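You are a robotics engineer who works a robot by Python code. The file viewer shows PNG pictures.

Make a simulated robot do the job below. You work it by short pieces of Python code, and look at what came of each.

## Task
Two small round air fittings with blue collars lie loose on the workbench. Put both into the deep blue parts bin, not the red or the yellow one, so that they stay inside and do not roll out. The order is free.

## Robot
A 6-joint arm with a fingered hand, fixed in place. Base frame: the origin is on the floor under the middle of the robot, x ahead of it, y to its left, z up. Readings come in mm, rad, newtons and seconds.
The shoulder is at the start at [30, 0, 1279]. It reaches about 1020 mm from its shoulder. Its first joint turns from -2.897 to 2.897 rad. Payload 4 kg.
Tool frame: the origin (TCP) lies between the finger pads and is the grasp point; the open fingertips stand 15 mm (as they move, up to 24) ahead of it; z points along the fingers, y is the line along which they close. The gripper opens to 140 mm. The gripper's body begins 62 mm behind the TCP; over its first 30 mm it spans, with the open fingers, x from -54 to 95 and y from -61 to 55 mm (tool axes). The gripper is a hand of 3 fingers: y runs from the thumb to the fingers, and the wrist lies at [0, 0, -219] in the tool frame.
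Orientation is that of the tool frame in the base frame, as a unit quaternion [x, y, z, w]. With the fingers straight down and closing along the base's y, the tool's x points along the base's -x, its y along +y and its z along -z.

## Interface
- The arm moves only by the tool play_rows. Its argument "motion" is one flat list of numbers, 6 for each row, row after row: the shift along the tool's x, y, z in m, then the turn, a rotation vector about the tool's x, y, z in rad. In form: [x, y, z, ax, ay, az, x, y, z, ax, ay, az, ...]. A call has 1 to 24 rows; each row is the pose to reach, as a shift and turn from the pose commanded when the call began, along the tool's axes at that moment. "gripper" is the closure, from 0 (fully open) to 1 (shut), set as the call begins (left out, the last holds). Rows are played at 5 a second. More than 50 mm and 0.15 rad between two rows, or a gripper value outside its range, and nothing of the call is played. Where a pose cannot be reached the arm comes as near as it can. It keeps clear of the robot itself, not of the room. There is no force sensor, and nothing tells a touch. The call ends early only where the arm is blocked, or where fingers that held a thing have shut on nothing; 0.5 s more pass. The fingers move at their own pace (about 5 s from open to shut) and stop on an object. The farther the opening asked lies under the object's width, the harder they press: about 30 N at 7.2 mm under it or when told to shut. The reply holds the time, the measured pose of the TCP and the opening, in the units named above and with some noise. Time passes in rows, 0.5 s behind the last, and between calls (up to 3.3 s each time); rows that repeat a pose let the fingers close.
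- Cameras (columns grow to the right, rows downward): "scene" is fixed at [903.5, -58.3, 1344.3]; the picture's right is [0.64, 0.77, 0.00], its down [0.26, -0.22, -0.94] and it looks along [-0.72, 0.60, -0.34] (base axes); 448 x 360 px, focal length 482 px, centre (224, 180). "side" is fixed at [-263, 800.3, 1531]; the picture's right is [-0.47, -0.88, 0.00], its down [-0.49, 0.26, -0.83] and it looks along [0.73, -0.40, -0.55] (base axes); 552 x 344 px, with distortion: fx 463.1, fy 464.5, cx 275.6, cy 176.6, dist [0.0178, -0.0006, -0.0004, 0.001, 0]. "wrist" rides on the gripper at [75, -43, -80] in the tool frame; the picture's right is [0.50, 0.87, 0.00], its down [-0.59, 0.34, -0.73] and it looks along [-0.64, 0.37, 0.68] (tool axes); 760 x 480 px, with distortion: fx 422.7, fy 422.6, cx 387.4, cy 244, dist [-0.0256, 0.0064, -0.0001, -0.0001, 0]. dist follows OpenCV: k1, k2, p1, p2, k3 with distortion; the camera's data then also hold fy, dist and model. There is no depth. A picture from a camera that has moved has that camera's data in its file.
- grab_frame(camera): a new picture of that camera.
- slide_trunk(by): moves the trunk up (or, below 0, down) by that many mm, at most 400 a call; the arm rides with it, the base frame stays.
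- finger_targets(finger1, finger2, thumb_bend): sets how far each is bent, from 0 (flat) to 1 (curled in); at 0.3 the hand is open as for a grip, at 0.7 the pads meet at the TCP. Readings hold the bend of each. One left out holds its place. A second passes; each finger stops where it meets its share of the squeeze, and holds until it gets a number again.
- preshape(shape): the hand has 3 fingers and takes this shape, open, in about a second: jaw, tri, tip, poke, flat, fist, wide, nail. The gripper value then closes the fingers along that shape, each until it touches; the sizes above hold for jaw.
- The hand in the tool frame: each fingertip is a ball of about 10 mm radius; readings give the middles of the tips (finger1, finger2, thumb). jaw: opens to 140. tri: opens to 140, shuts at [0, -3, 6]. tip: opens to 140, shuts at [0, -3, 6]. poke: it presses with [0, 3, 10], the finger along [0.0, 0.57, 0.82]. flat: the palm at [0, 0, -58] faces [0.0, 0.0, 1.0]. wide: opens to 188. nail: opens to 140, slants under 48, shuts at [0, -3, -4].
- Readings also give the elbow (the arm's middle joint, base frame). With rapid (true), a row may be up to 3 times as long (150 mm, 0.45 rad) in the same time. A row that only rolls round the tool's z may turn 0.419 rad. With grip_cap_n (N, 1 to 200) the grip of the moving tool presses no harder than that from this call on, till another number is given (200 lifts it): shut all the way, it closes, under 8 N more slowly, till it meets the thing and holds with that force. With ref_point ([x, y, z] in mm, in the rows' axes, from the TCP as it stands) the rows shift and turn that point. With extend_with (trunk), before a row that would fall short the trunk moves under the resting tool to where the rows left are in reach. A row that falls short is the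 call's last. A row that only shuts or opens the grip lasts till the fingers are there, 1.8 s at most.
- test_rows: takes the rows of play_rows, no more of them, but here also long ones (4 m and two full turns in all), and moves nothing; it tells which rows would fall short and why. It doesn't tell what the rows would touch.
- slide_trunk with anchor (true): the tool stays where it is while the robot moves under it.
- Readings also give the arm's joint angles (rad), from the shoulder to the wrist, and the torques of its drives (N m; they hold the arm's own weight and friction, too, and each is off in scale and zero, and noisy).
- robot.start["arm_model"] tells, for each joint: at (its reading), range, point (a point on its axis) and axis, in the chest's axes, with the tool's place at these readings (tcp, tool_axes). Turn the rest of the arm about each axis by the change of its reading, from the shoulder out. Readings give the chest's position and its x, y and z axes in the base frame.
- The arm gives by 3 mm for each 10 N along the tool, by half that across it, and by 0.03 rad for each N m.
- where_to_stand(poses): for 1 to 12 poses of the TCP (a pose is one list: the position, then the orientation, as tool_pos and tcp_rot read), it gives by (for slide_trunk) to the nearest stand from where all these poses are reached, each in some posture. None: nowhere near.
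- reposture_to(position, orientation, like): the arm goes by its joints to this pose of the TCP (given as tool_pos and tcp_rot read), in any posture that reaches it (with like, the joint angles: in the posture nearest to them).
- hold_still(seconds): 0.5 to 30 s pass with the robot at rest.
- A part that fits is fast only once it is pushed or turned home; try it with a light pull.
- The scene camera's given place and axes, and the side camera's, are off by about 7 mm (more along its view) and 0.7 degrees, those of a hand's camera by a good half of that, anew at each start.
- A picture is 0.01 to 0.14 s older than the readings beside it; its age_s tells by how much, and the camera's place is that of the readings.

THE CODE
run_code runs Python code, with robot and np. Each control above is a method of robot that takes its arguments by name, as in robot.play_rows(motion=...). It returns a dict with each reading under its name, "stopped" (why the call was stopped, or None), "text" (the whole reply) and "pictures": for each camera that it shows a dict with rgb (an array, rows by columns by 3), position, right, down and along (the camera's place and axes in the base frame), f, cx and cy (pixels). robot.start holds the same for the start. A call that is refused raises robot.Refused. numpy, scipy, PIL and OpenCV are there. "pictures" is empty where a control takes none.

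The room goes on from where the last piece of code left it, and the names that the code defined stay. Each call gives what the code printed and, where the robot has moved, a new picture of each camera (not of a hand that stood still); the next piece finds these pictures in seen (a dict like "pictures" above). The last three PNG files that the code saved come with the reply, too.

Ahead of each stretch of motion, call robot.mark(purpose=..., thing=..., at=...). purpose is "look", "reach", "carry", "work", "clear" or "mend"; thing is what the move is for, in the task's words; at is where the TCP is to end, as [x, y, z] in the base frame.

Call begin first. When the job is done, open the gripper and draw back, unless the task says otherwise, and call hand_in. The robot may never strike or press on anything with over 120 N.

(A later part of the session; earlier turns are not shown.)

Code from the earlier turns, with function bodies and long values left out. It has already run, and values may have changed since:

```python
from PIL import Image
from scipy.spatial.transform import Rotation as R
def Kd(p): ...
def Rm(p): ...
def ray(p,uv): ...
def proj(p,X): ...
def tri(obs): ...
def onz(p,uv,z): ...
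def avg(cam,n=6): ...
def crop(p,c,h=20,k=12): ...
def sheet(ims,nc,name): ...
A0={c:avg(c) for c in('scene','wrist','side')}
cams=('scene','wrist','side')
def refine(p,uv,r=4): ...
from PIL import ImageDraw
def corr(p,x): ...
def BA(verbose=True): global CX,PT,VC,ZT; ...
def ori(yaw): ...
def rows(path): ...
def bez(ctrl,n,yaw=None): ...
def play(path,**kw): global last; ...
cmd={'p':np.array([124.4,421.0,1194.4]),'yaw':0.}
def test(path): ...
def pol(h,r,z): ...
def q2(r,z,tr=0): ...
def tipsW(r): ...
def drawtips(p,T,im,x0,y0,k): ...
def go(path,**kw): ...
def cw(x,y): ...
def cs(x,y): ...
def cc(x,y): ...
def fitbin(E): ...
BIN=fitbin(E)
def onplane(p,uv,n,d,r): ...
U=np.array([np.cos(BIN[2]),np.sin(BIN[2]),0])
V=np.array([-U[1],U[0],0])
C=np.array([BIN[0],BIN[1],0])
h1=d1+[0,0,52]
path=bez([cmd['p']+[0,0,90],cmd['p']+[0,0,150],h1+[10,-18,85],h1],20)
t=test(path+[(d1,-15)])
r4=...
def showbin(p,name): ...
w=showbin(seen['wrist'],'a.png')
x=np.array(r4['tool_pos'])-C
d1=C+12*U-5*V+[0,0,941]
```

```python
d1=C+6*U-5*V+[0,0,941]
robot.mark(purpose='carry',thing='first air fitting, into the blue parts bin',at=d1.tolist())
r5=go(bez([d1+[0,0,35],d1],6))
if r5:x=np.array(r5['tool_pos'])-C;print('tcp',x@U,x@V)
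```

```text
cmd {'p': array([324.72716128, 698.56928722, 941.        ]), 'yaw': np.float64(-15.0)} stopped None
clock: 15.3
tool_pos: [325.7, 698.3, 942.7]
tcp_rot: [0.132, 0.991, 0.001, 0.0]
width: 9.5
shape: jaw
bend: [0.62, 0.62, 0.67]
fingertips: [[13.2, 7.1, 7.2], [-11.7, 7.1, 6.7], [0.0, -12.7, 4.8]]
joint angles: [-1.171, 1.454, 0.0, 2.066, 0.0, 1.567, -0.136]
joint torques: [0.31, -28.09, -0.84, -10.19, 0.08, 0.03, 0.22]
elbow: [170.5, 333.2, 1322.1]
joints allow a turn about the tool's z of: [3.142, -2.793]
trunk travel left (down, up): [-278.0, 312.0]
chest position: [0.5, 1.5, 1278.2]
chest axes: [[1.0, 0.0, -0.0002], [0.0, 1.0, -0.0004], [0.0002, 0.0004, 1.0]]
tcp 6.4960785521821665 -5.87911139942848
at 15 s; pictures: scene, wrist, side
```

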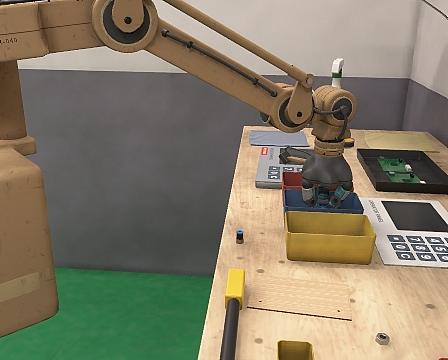

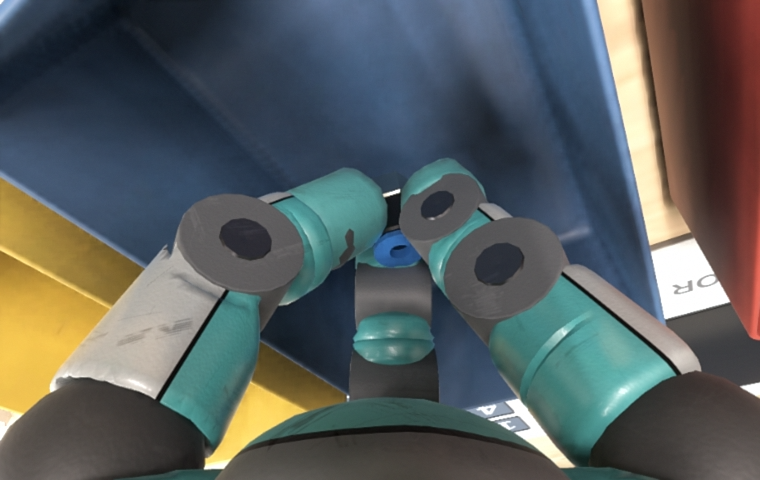

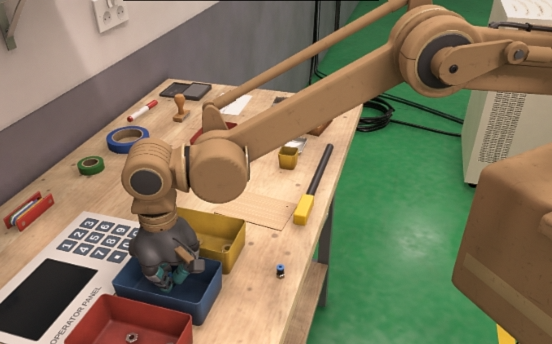

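```python
robot.mark(purpose='clear',thing='first air fitting, in the blue parts bin',at=cmd['p'].tolist())
r6=play([(cmd['p'].copy(),cmd['yaw'])],gripper=0.855)
```

```text
cmd {'p': array([324.72716128, 698.56928722, 941.        ]), 'yaw': np.float64(-15.0)} stopped None
clock: 16.8
tool_pos: [325.7, 698.4, 942.9]
tcp_rot: [0.132, 0.991, 0.001, 0.0]
width: 21.0
shape: jaw
bend: [0.68, 0.68, 0.64]
fingertips: [[19.0, 11.3, 6.3], [-19.0, 11.7, 6.7], [-0.3, -19.7, 4.9]]
joint angles: [-1.171, 1.454, 0.0, 2.066, 0.002, 1.567, -0.136]
joint torques: [0.86, -27.9, -0.95, -9.86, 0.05, 0.1, 0.14]
elbow: [172.9, 333.7, 1323.2]
joints allow a turn about the tool's z of: [3.142, -2.793]
trunk travel left (down, up): [-278.0, 312.0]
chest position: [0.4, 1.5, 1278.2]
chest axes: [[1.0, 0.0, -0.0002], [0.0, 1.0, -0.0004], [0.0002, 0.0004, 1.0]]
at 17 s; pictures: scene, wrist, side
```

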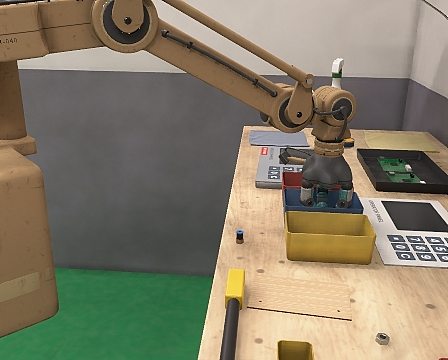

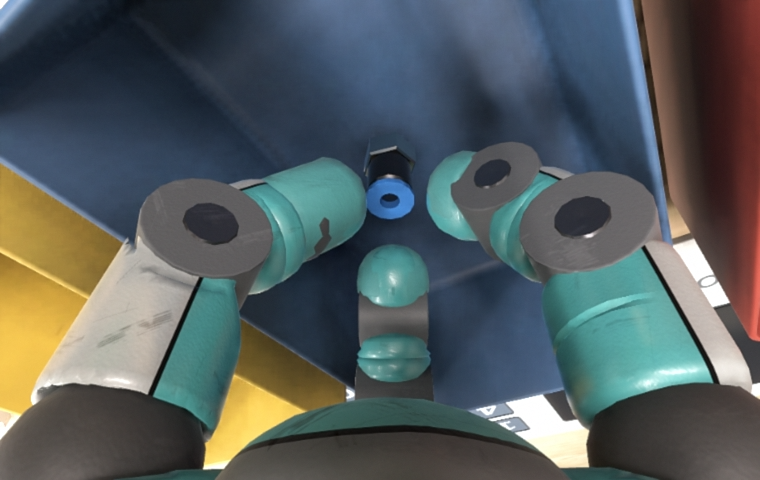

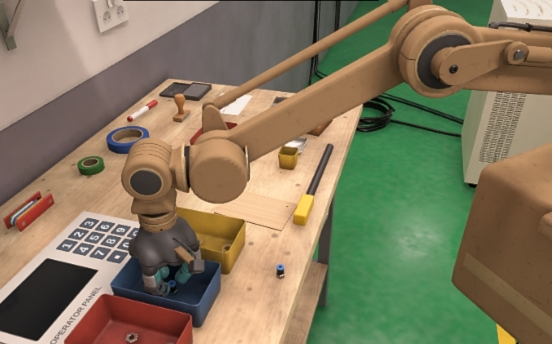

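```python
w=showbin(seen['wrist'],'a.png')
for uv in[(2,158),(120,240),(245,318),(340,391),(630,3),(657,190),(560,390),(2,18)]:
    x=onz(w,uv,BIN[5])-C;print(uv,round(x@U,1),round(x@V,1))
x=onz(w,(390,201),928.5)-C;print('fitting',x@U,x@V)
print('thumb knuckle',onplane(w,(211,223),[1,0,0],12,r6))
for uv in[(583,217),(492,173)]:
    x=onplane(w,uv,[.5,-.866,0],12,r6);print('f1',x@[.866,.5,0],x[2])
crop(avg('side'),(167,275),70,7).save('b.png')
```

```text
(2, 158) -63.9 -44.4
(120, 240) -39.9 -45.5
(245, 318) -4.3 -44.1
(340, 391) 45.5 -49.0
(630, 3) -33.9 54.4
(657, 190) 3.1 54.0
(560, 390) 83.4 16.0
(2, 18) -75.7 -19.3
fitting 4.990728965773737 -5.230726451180978
thumb knuckle [ 12.         -43.88077666 -26.10294941]
f1 45.704498393370805 -25.856064800483423
f1 32.57730381647326 -4.852289764257108
at 17 s; pictures: a.png, b.png
```

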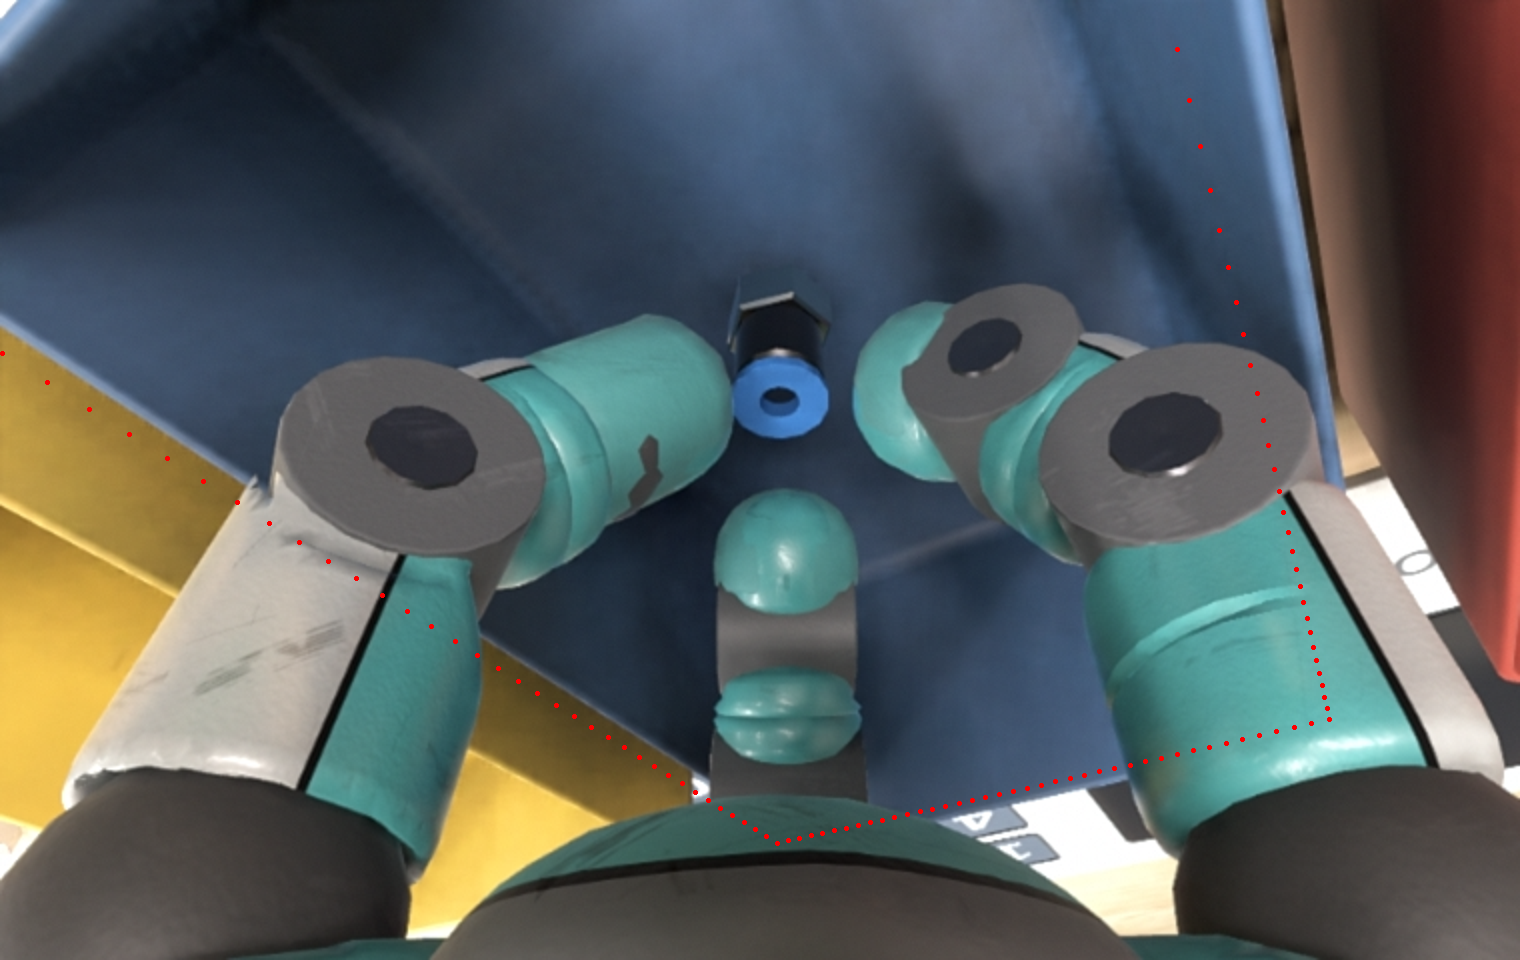

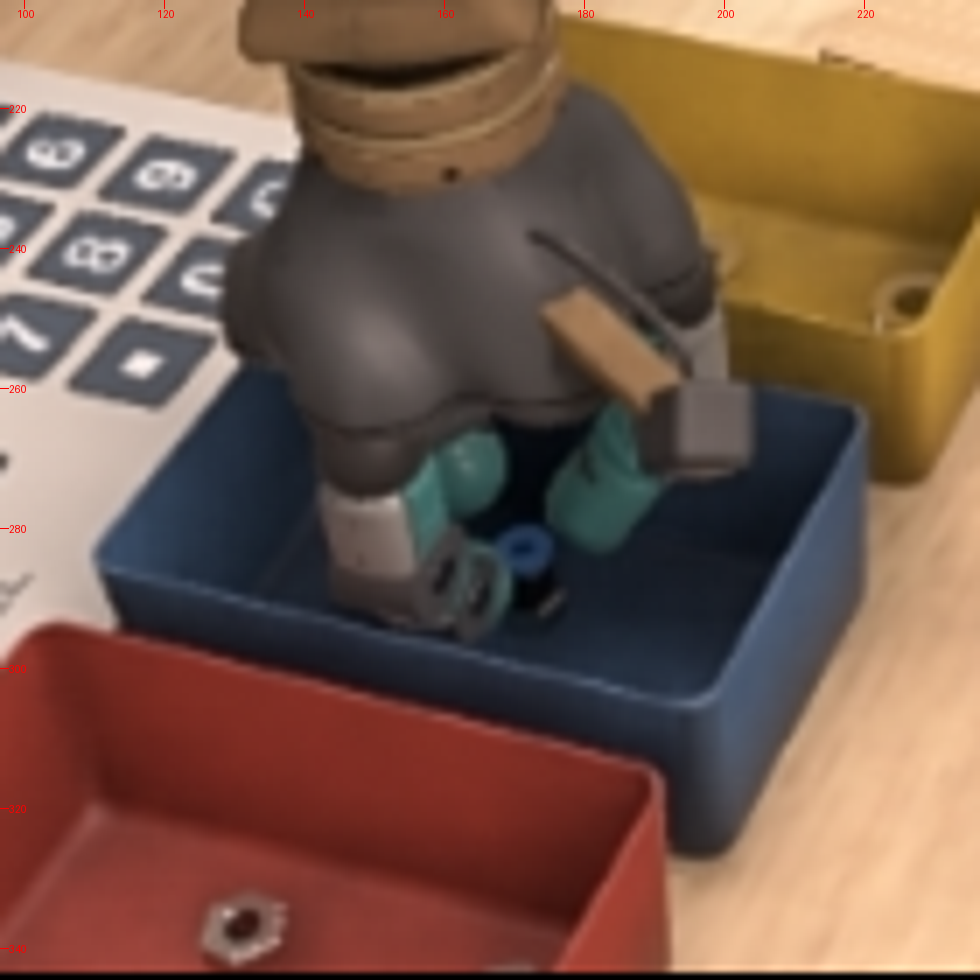

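```python
hA=np.array([270.2,508.5,975.])
path=bez([cmd['p']+[0,0,70],cmd['p']+[0,0,110],hA+[0,0,90],hA],16)
print(np.array([p for p,_ in path]).round(0))
robot.mark(purpose='reach',thing='second air fitting with blue collar',at=[270.2,508.5,922.])
r7=go(path)
```

```text
[[ 325.  699.  944.]
 [ 325.  698.  953.]
 [ 325.  698.  968.]
 [ 324.  695.  986.]
 [ 321.  685. 1006.]
 [ 316.  667. 1021.]
 [ 309.  644. 1032.]
 [ 302.  619. 1036.]
 [ 294.  593. 1037.]
 [ 287.  568. 1033.]
 [ 281.  545. 1026.]
 [ 276.  527. 1014.]
 [ 272.  515. 1000.]
 [ 271.  510.  987.]
 [ 270.  509.  978.]
 [ 270.  508.  975.]]
cmd {'p': array([270.2, 508.5, 975. ]), 'yaw': np.float64(-15.0)} stopped None
clock: 20.4
tool_pos: [269.9, 508.0, 975.8]
tcp_rot: [0.132, 0.991, 0.001, 0.0]
width: 21.3
shape: jaw
bend: [0.69, 0.69, 0.64]
fingertips: [[17.3, 9.6, 6.4], [-17.0, 9.7, 5.2], [-0.1, -20.8, 4.8]]
joint angles: [-1.127, 0.958, 0.0, 2.634, 0.002, 1.567, -0.178]
joint torques: [0.33, -20.82, -0.85, -6.55, 0.05, 0.21, 0.19]
elbow: [158.8, 267.9, 1487.5]
joints allow a turn about the tool's z of: [3.142, -2.793]
trunk travel left (down, up): [-278.0, 312.0]
chest position: [0.4, 1.5, 1278.2]
chest axes: [[1.0, 0.0, -0.0002], [0.0, 1.0, -0.0004], [0.0002, 0.0004, 1.0]]
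at 20 s; pictures: scene, wrist, side
```

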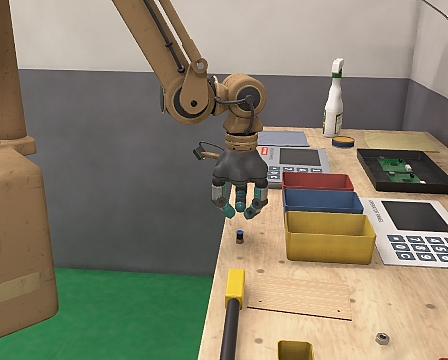

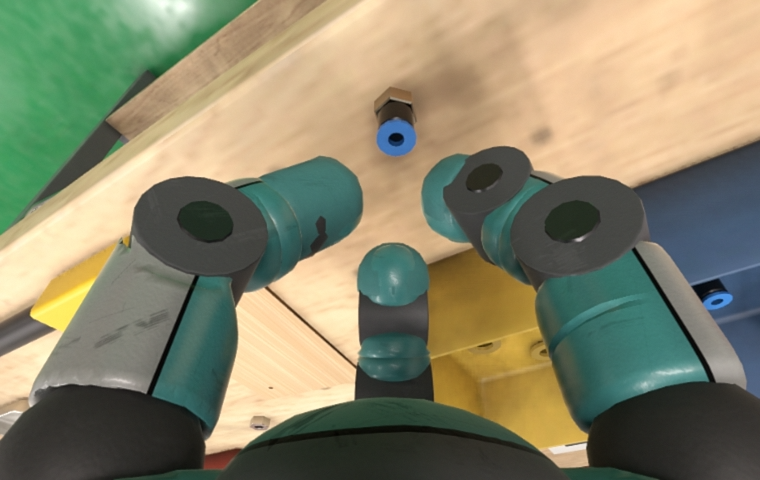

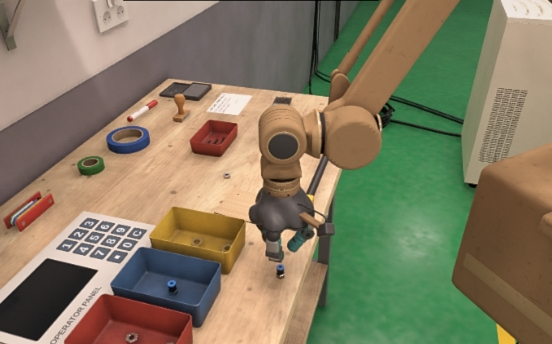

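```python
W7=seen['wrist'];S7=avg('side');w=corr(W7,CX['wrist'])
a=onz(w,(396.3,139.5),925.8);print(a,tipsW(r7).mean(0),'dia',np.linalg.norm(onz(w,(376.5,139),925.8)-onz(w,(416.3,139),925.8)))
off=(a-np.array(r7['tool_pos']))[:2];print(off)
assert np.linalg.norm(off)<6
gA=np.array([*(cmd['p'][:2]+off),922.5])
r8=go(bez([gA+[0,0,35],gA],7),gripper=0.77)
```

```text
[271.85540247 509.22561712 925.8       ] [269.70622494 507.54572412 970.33237039] dia 14.03602429385668
[1.95540247 1.22561712]
cmd {'p': array([272.15540247, 509.72561712, 922.5       ]), 'yaw': np.float64(-15.0)} stopped None
clock: 22.3
tool_pos: [272.7, 511.0, 923.4]
tcp_rot: [0.132, 0.991, 0.001, 0.0]
width: 32.9
shape: jaw
bend: [0.61, 0.61, 0.6]
fingertips: [[23.4, 12.9, 4.8], [-23.5, 12.8, 4.8], [-0.2, -25.8, 4.8]]
joint angles: [-1.126, 1.087, 0.0, 2.707, 0.002, 1.569, -0.18]
joint torques: [0.73, -22.24, -0.81, -5.74, 0.09, 0.07, 0.17]
elbow: [169.3, 292.8, 1446.2]
joints allow a turn about the tool's z of: [3.142, -2.793]
trunk travel left (down, up): [-278.0, 312.0]
chest position: [0.4, 1.4, 1278.2]
chest axes: [[1.0, 0.0, -0.0001], [0.0, 1.0, -0.0003], [0.0001, 0.0003, 1.0]]
at 22 s; pictures: scene, wrist, side
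```

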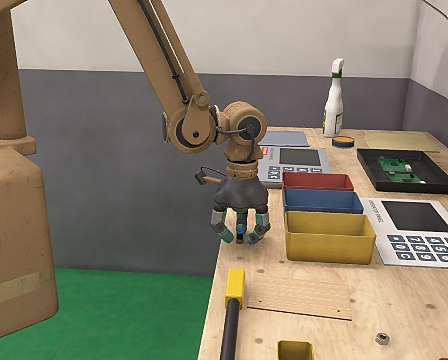

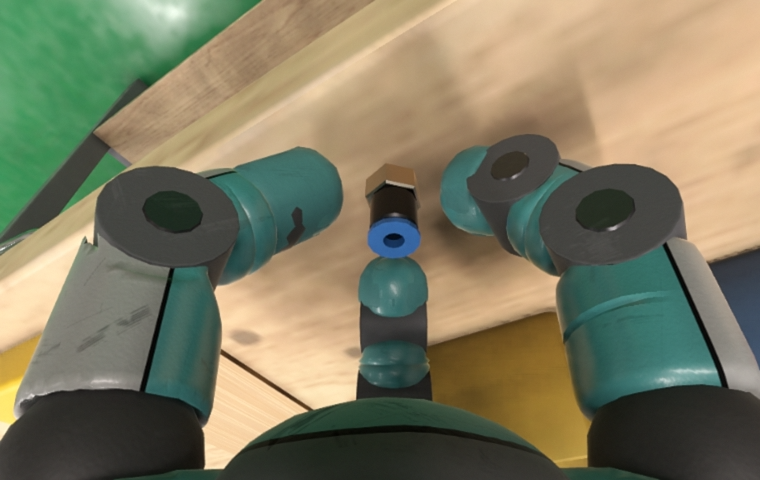

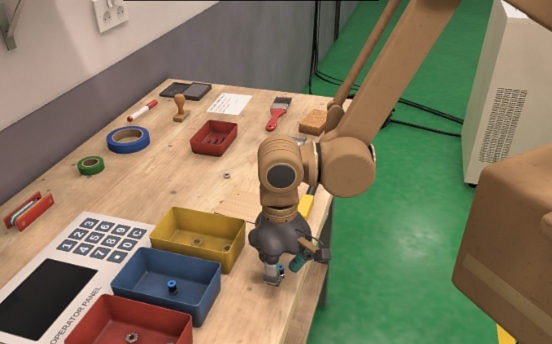

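```python
r9=play([(cmd['p'].copy(),cmd['yaw'])],gripper=1.0,grip_cap_n=10)
sheet([crop(A0['side'],(167,280),70,6),crop(S7,(167,280),70,6)],2,'a.png')
```

```text
cmd {'p': array([272.15540247, 509.72561712, 922.5       ]), 'yaw': np.float64(-15.0)} stopped None
clock: 23.9
tool_pos: [272.6, 509.7, 923.2]
tcp_rot: [0.132, 0.991, 0.001, 0.0]
width: 12.6
shape: jaw
bend: [0.68, 0.69, 0.66]
fingertips: [[10.2, 7.0, 7.3], [-13.1, 8.9, 7.4], [0.2, -14.0, 4.6]]
joint angles: [-1.127, 1.087, 0.0, 2.709, 0.002, 1.569, -0.178]
joint torques: [0.92, -21.47, -0.65, -5.6, 0.08, 0.07, 0.2]
elbow: [167.9, 291.4, 1448.2]
joints allow a turn about the tool's z of: [3.142, -2.793]
trunk travel left (down, up): [-278.0, 312.0]
chest position: [0.4, 1.4, 1278.2]
chest axes: [[1.0, 0.0, -0.0001], [0.0, 1.0, -0.0003], [0.0001, 0.0003, 1.0]]
at 24 s; pictures: scene, wrist, side, a.png
```

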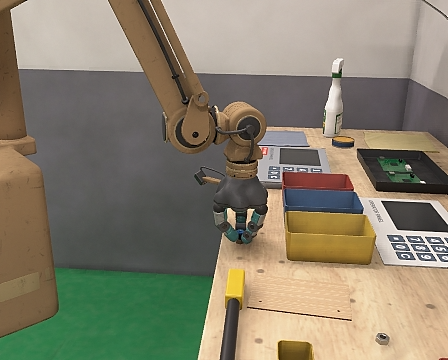

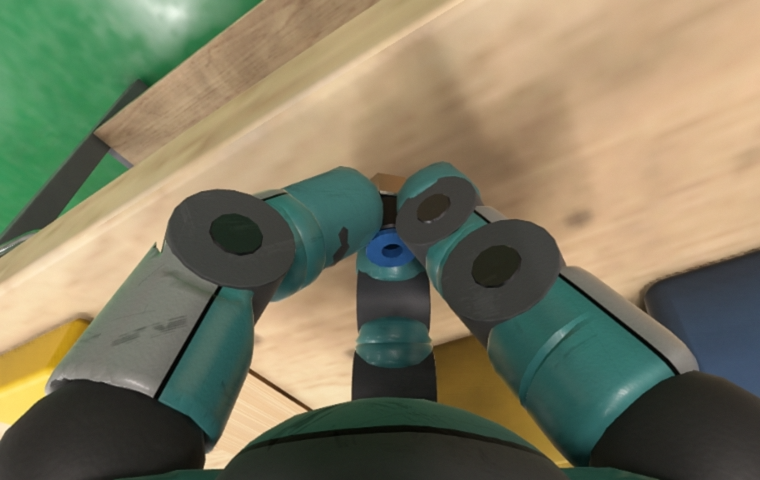

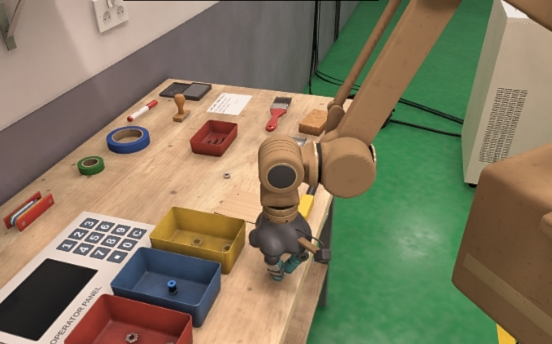

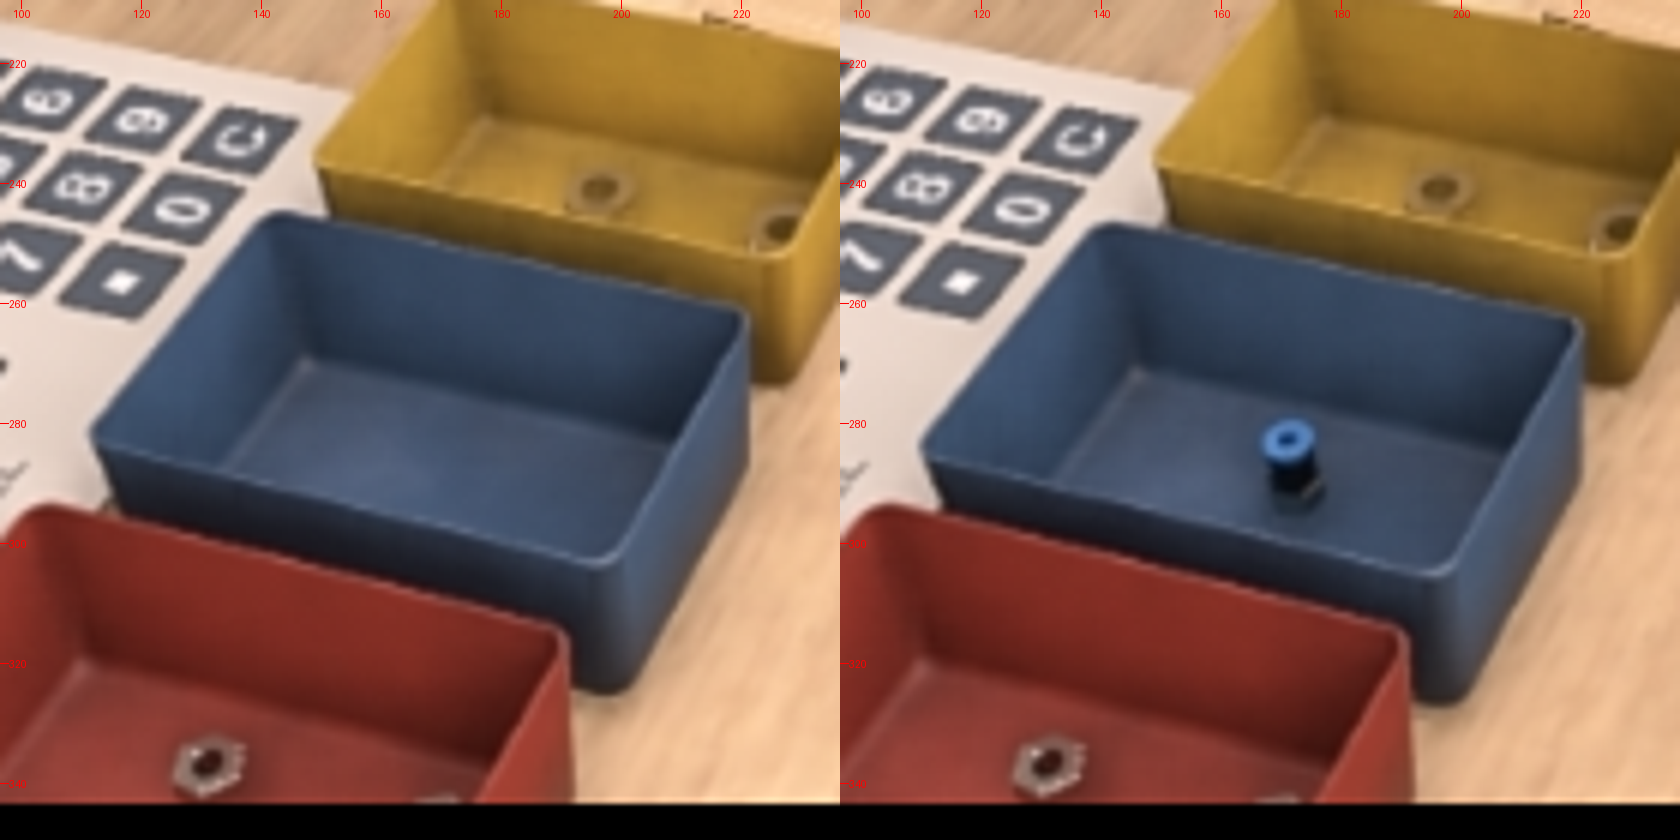

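```python
d2=C-20*U-4*V+[0,0,947.5]
path=bez([cmd['p']+[0,0,90],cmd['p']+[0,0,140],d2+[0,0,105],d2+[0,0,80],d2+[0,0,50],d2],21)
print(np.array([[(p-C)@U,(p-C)@V,p[2]] for p,_ in path]).round(0))
ok=all(p[2]>995 or np.hypot(*(p-d2)[:2])<8 or (p-C)@U<-150 for p,_ in path);print(ok)
if ok:
    robot.mark(purpose='carry',thing='second air fitting, into the blue parts bin',at=d2.tolist())
    r10=go(path)
    if r10:x=np.array(r10['tool_pos'])-C;print('tcp',x@U,x@V)
```

```text
[[-165. -101.  925.]
 [-165. -101.  931.]
 [-165. -101.  940.]
 [-164. -101.  953.]
 [-163. -100.  968.]
 [-159.  -97.  985.]
 [-152.  -93. 1002.]
 [-141.  -85. 1017.]
 [-125.  -74. 1028.]
 [-107.  -63. 1034.]
 [ -89.  -50. 1037.]
 [ -70.  -38. 1036.]
 [ -53.  -26. 1032.]
 [ -37.  -16. 1023.]
 [ -26.   -8. 1009.]
 [ -22.   -5.  993.]
 [ -20.   -4.  978.]
 [ -20.   -4.  965.]
 [ -20.   -4.  956.]
 [ -20.   -4.  950.]
 [ -20.   -4.  948.]]
True
cmd {'p': array([305.66361789, 680.86105994, 947.5       ]), 'yaw': np.float64(-15.0)} stopped None
clock: 28.6
tool_pos: [306.5, 680.9, 947.6]
tcp_rot: [0.132, 0.991, 0.001, 0.0]
width: 14.6
shape: jaw
bend: [0.68, 0.69, 0.66]
fingertips: [[11.6, 6.8, 6.5], [-11.7, 6.6, 8.0], [0.2, -14.0, 4.6]]
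joint angles: [-1.185, 1.356, 0.0, 2.168, 0.0, 1.567, -0.12]
joint torques: [1.09, -27.87, -0.87, -9.29, 0.05, 0.09, 0.11]
elbow: [167.4, 328.1, 1357.4]
joints allow a turn about the tool's z of: [3.142, -2.793]
trunk travel left (down, up): [-278.0, 312.0]
chest position: [0.3, 1.5, 1278.2]
chest axes: [[1.0, 0.0, -0.0001], [0.0, 1.0, -0.0004], [0.0001, 0.0004, 1.0]]
tcp -19.38195774474915 -4.564867352569587
at 29 s; pictures: scene, wrist, side
```

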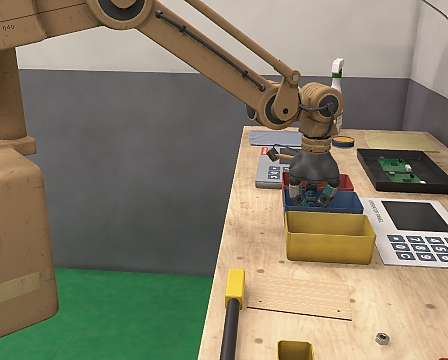

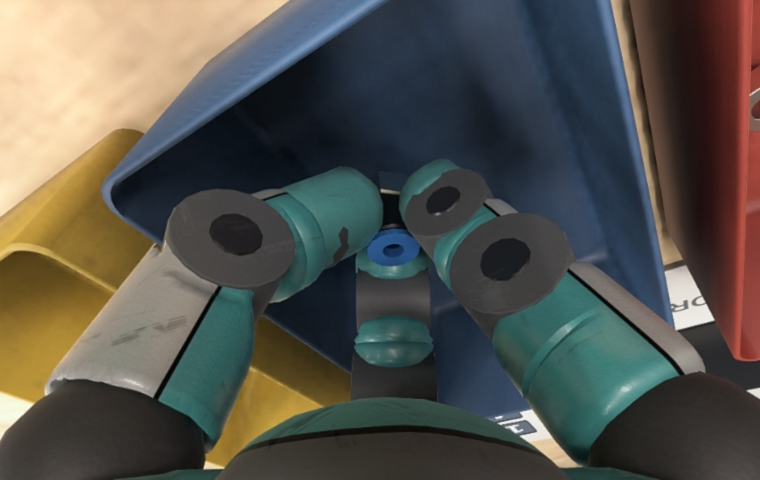

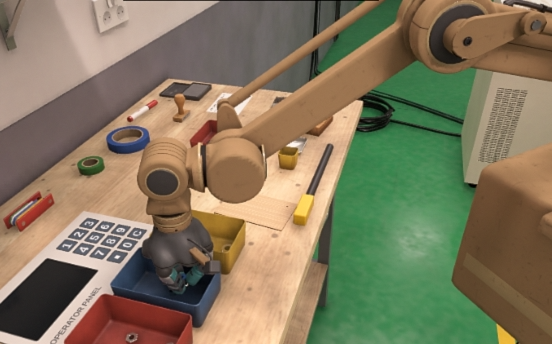

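```python
robot.mark(purpose='clear',thing='second air fitting, in the blue parts bin',at=cmd['p'].tolist())
r11=play([(cmd['p'].copy(),cmd['yaw'])],gripper=0.855)
```

```text
cmd {'p': array([305.66361789, 680.86105994, 947.5       ]), 'yaw': np.float64(-15.0)} stopped None
clock: 29.9
tool_pos: [306.5, 680.9, 947.7]
tcp_rot: [0.132, 0.991, 0.001, 0.0]
width: 21.1
shape: jaw
bend: [0.7, 0.7, 0.64]
fingertips: [[15.4, 10.2, 4.1], [-15.0, 9.1, 5.2], [0.7, -19.2, 5.1]]
joint angles: [-1.185, 1.356, 0.0, 2.168, 0.0, 1.567, -0.12]
joint torques: [1.1, -27.56, -0.85, -9.3, 0.07, 0.08, 0.16]
elbow: [167.4, 328.1, 1357.4]
joints allow a turn about the tool's z of: [3.142, -2.793]
trunk travel left (down, up): [-278.0, 312.0]
chest position: [0.4, 1.5, 1278.2]
chest axes: [[1.0, 0.0, -0.0002], [0.0, 1.0, -0.0004], [0.0002, 0.0004, 1.0]]
at 30 s; pictures: scene, wrist, side
```

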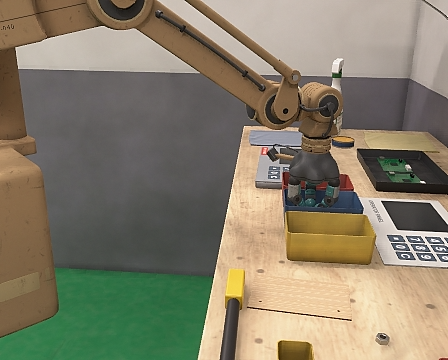

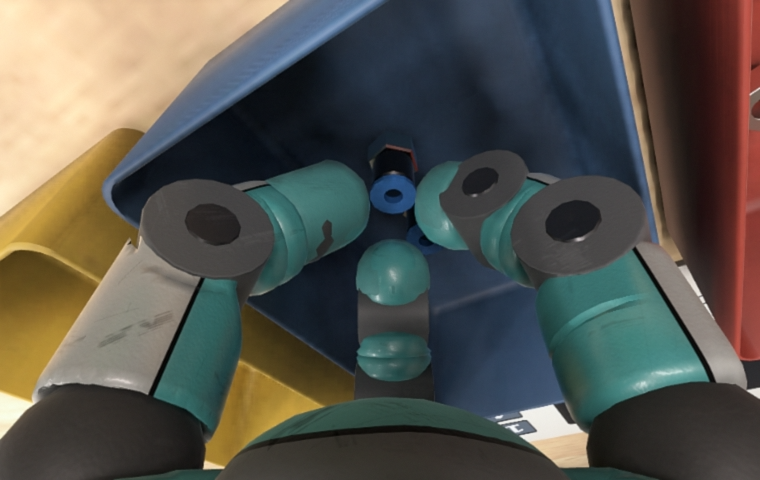

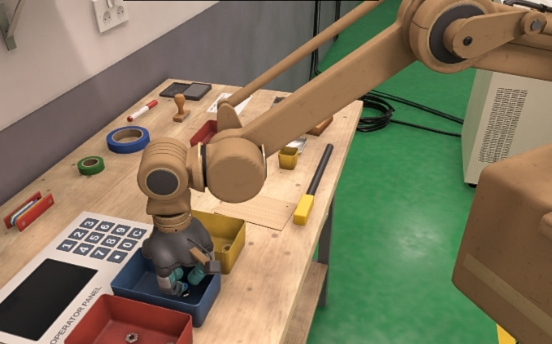

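```python
end=np.array([255.,575.,1110.])
robot.mark(purpose='clear',thing='blue parts bin',at=end.tolist())
r12=go(bez([cmd['p']+[0,0,55]],4))
if r12 and r12['tool_pos'][2]>995:
    r13=go(bez([cmd['p']+[0,0,60],end],14),gripper=0.0)
F={c:avg(c) for c in cams}
sheet([Image.fromarray(A0['side']['rgb']).resize((1104,688),Image.BICUBIC),Image.fromarray(F['side']['rgb']).resize((1104,688),Image.BICUBIC)],1,'a.png')
crop(F['side'],(167,280),64,7).save('b.png')
```

```text
cmd {'p': array([ 305.66361789,  680.86105994, 1002.5       ]), 'yaw': np.float64(-15.0)} stopped None
clock: 31.2
tool_pos: [305.7, 681.2, 1002.3]
tcp_rot: [0.132, 0.991, 0.001, 0.0]
width: 20.4
shape: jaw
bend: [0.7, 0.69, 0.64]
fingertips: [[17.3, 9.6, 5.6], [-18.0, 10.2, 5.0], [-0.7, -19.6, 5.7]]
joint angles: [-1.185, 1.244, 0.0, 2.11, 0.0, 1.567, -0.12]
joint torques: [1.59, -26.34, -0.57, -9.61, 0.11, 0.12, 0.11]
elbow: [161.3, 318.0, 1395.7]
joints allow a turn about the tool's z of: [3.142, -2.793]
trunk travel left (down, up): [-278.0, 312.0]
chest position: [0.4, 1.5, 1278.2]
chest axes: [[1.0, 0.0, -0.0001], [0.0, 1.0, -0.0004], [0.0001, 0.0004, 1.0]]
cmd {'p': array([ 255.,  575., 1110.]), 'yaw': np.float64(-15.0)} stopped None
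clock: 34.4
tool_pos: [254.9, 574.4, 1111.0]
tcp_rot: [0.132, 0.991, 0.002, 0.0]
width: 139.7
shape: jaw
bend: [0.3, 0.29, 0.3]
fingertips: [[69.6, 40.8, 4.5], [-70.5, 40.8, 4.6], [0.5, -81.3, 5.9]]
joint angles: [-1.197, 0.77, 0.0, 2.246, 0.0, 1.567, -0.108]
joint torques: [1.57, -21.41, -1.13, -9.23, 0.07, 0.2, 0.13]
elbow: [121.5, 237.7, 1540.5]
joints allow a turn about the tool's z of: [2.967, -2.793]
trunk travel left (down, up): [-278.0, 312.0]
chest position: [0.3, 1.5, 1278.2]
chest axes: [[1.0, 0.0, -0.0001], [0.0, 1.0, -0.0004], [0.0001, 0.0004, 1.0]]
at 34 s; pictures: scene, wrist, side, a.png, b.png
```

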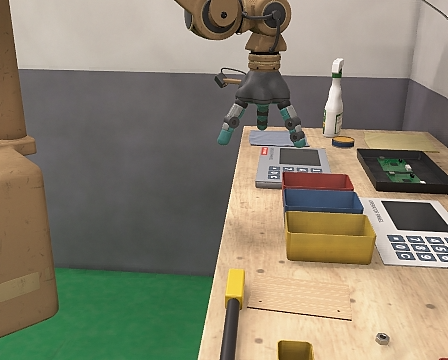

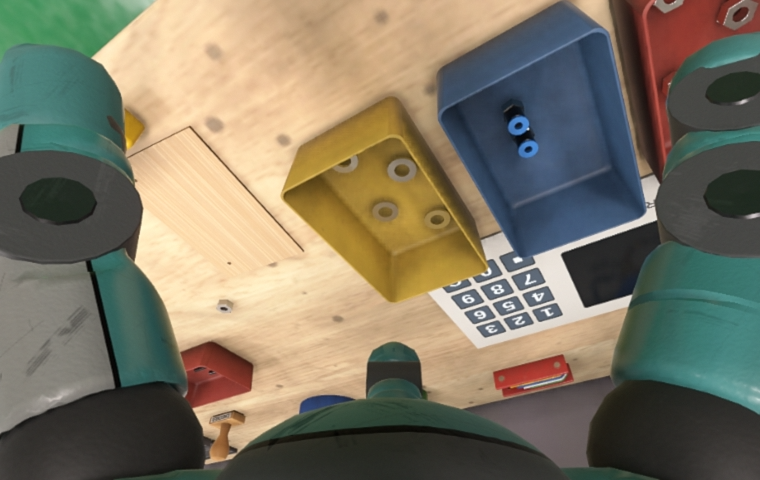

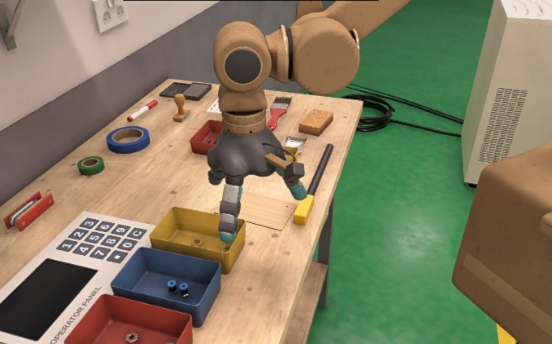

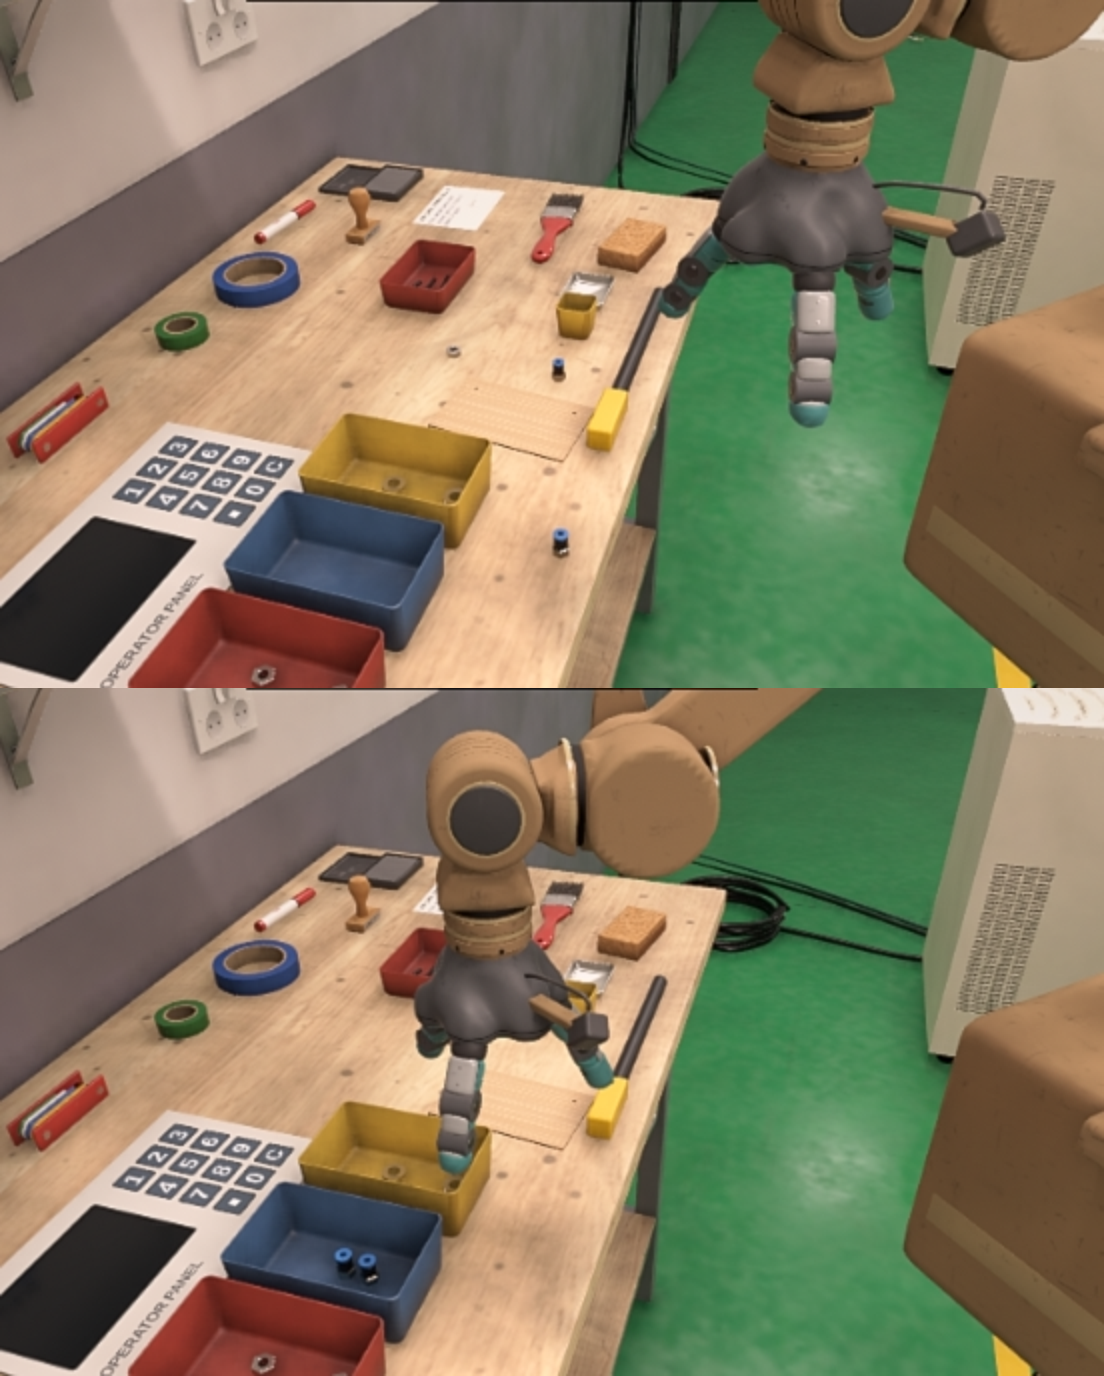

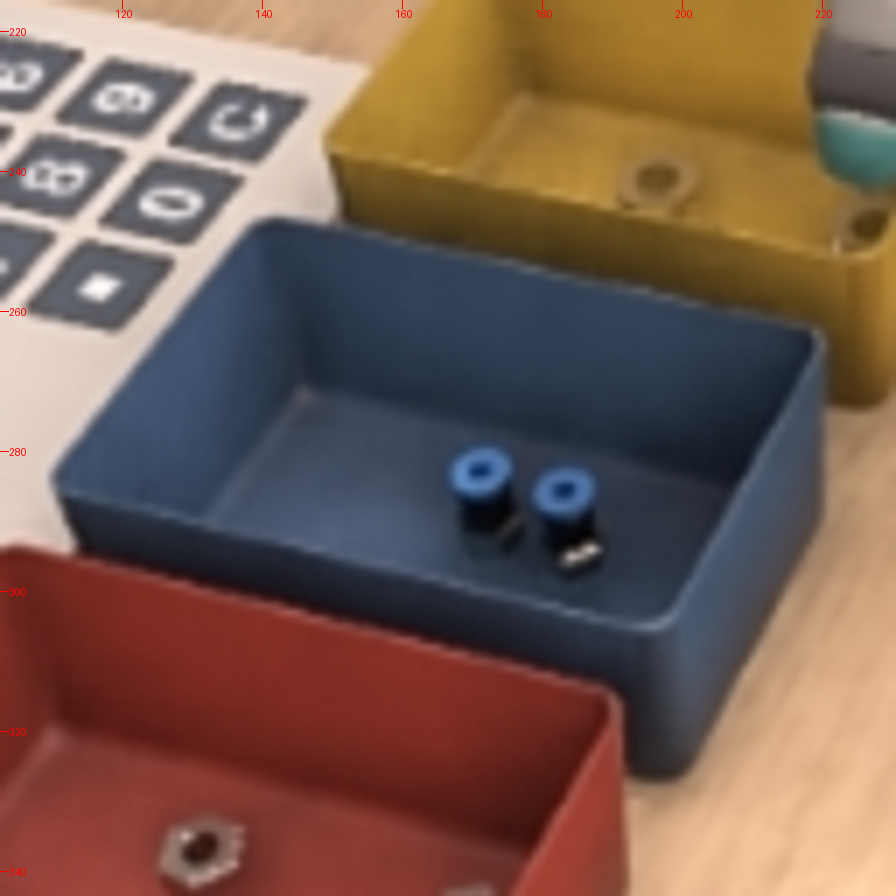

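Request:
hand_in()

```text
Handed in.
```

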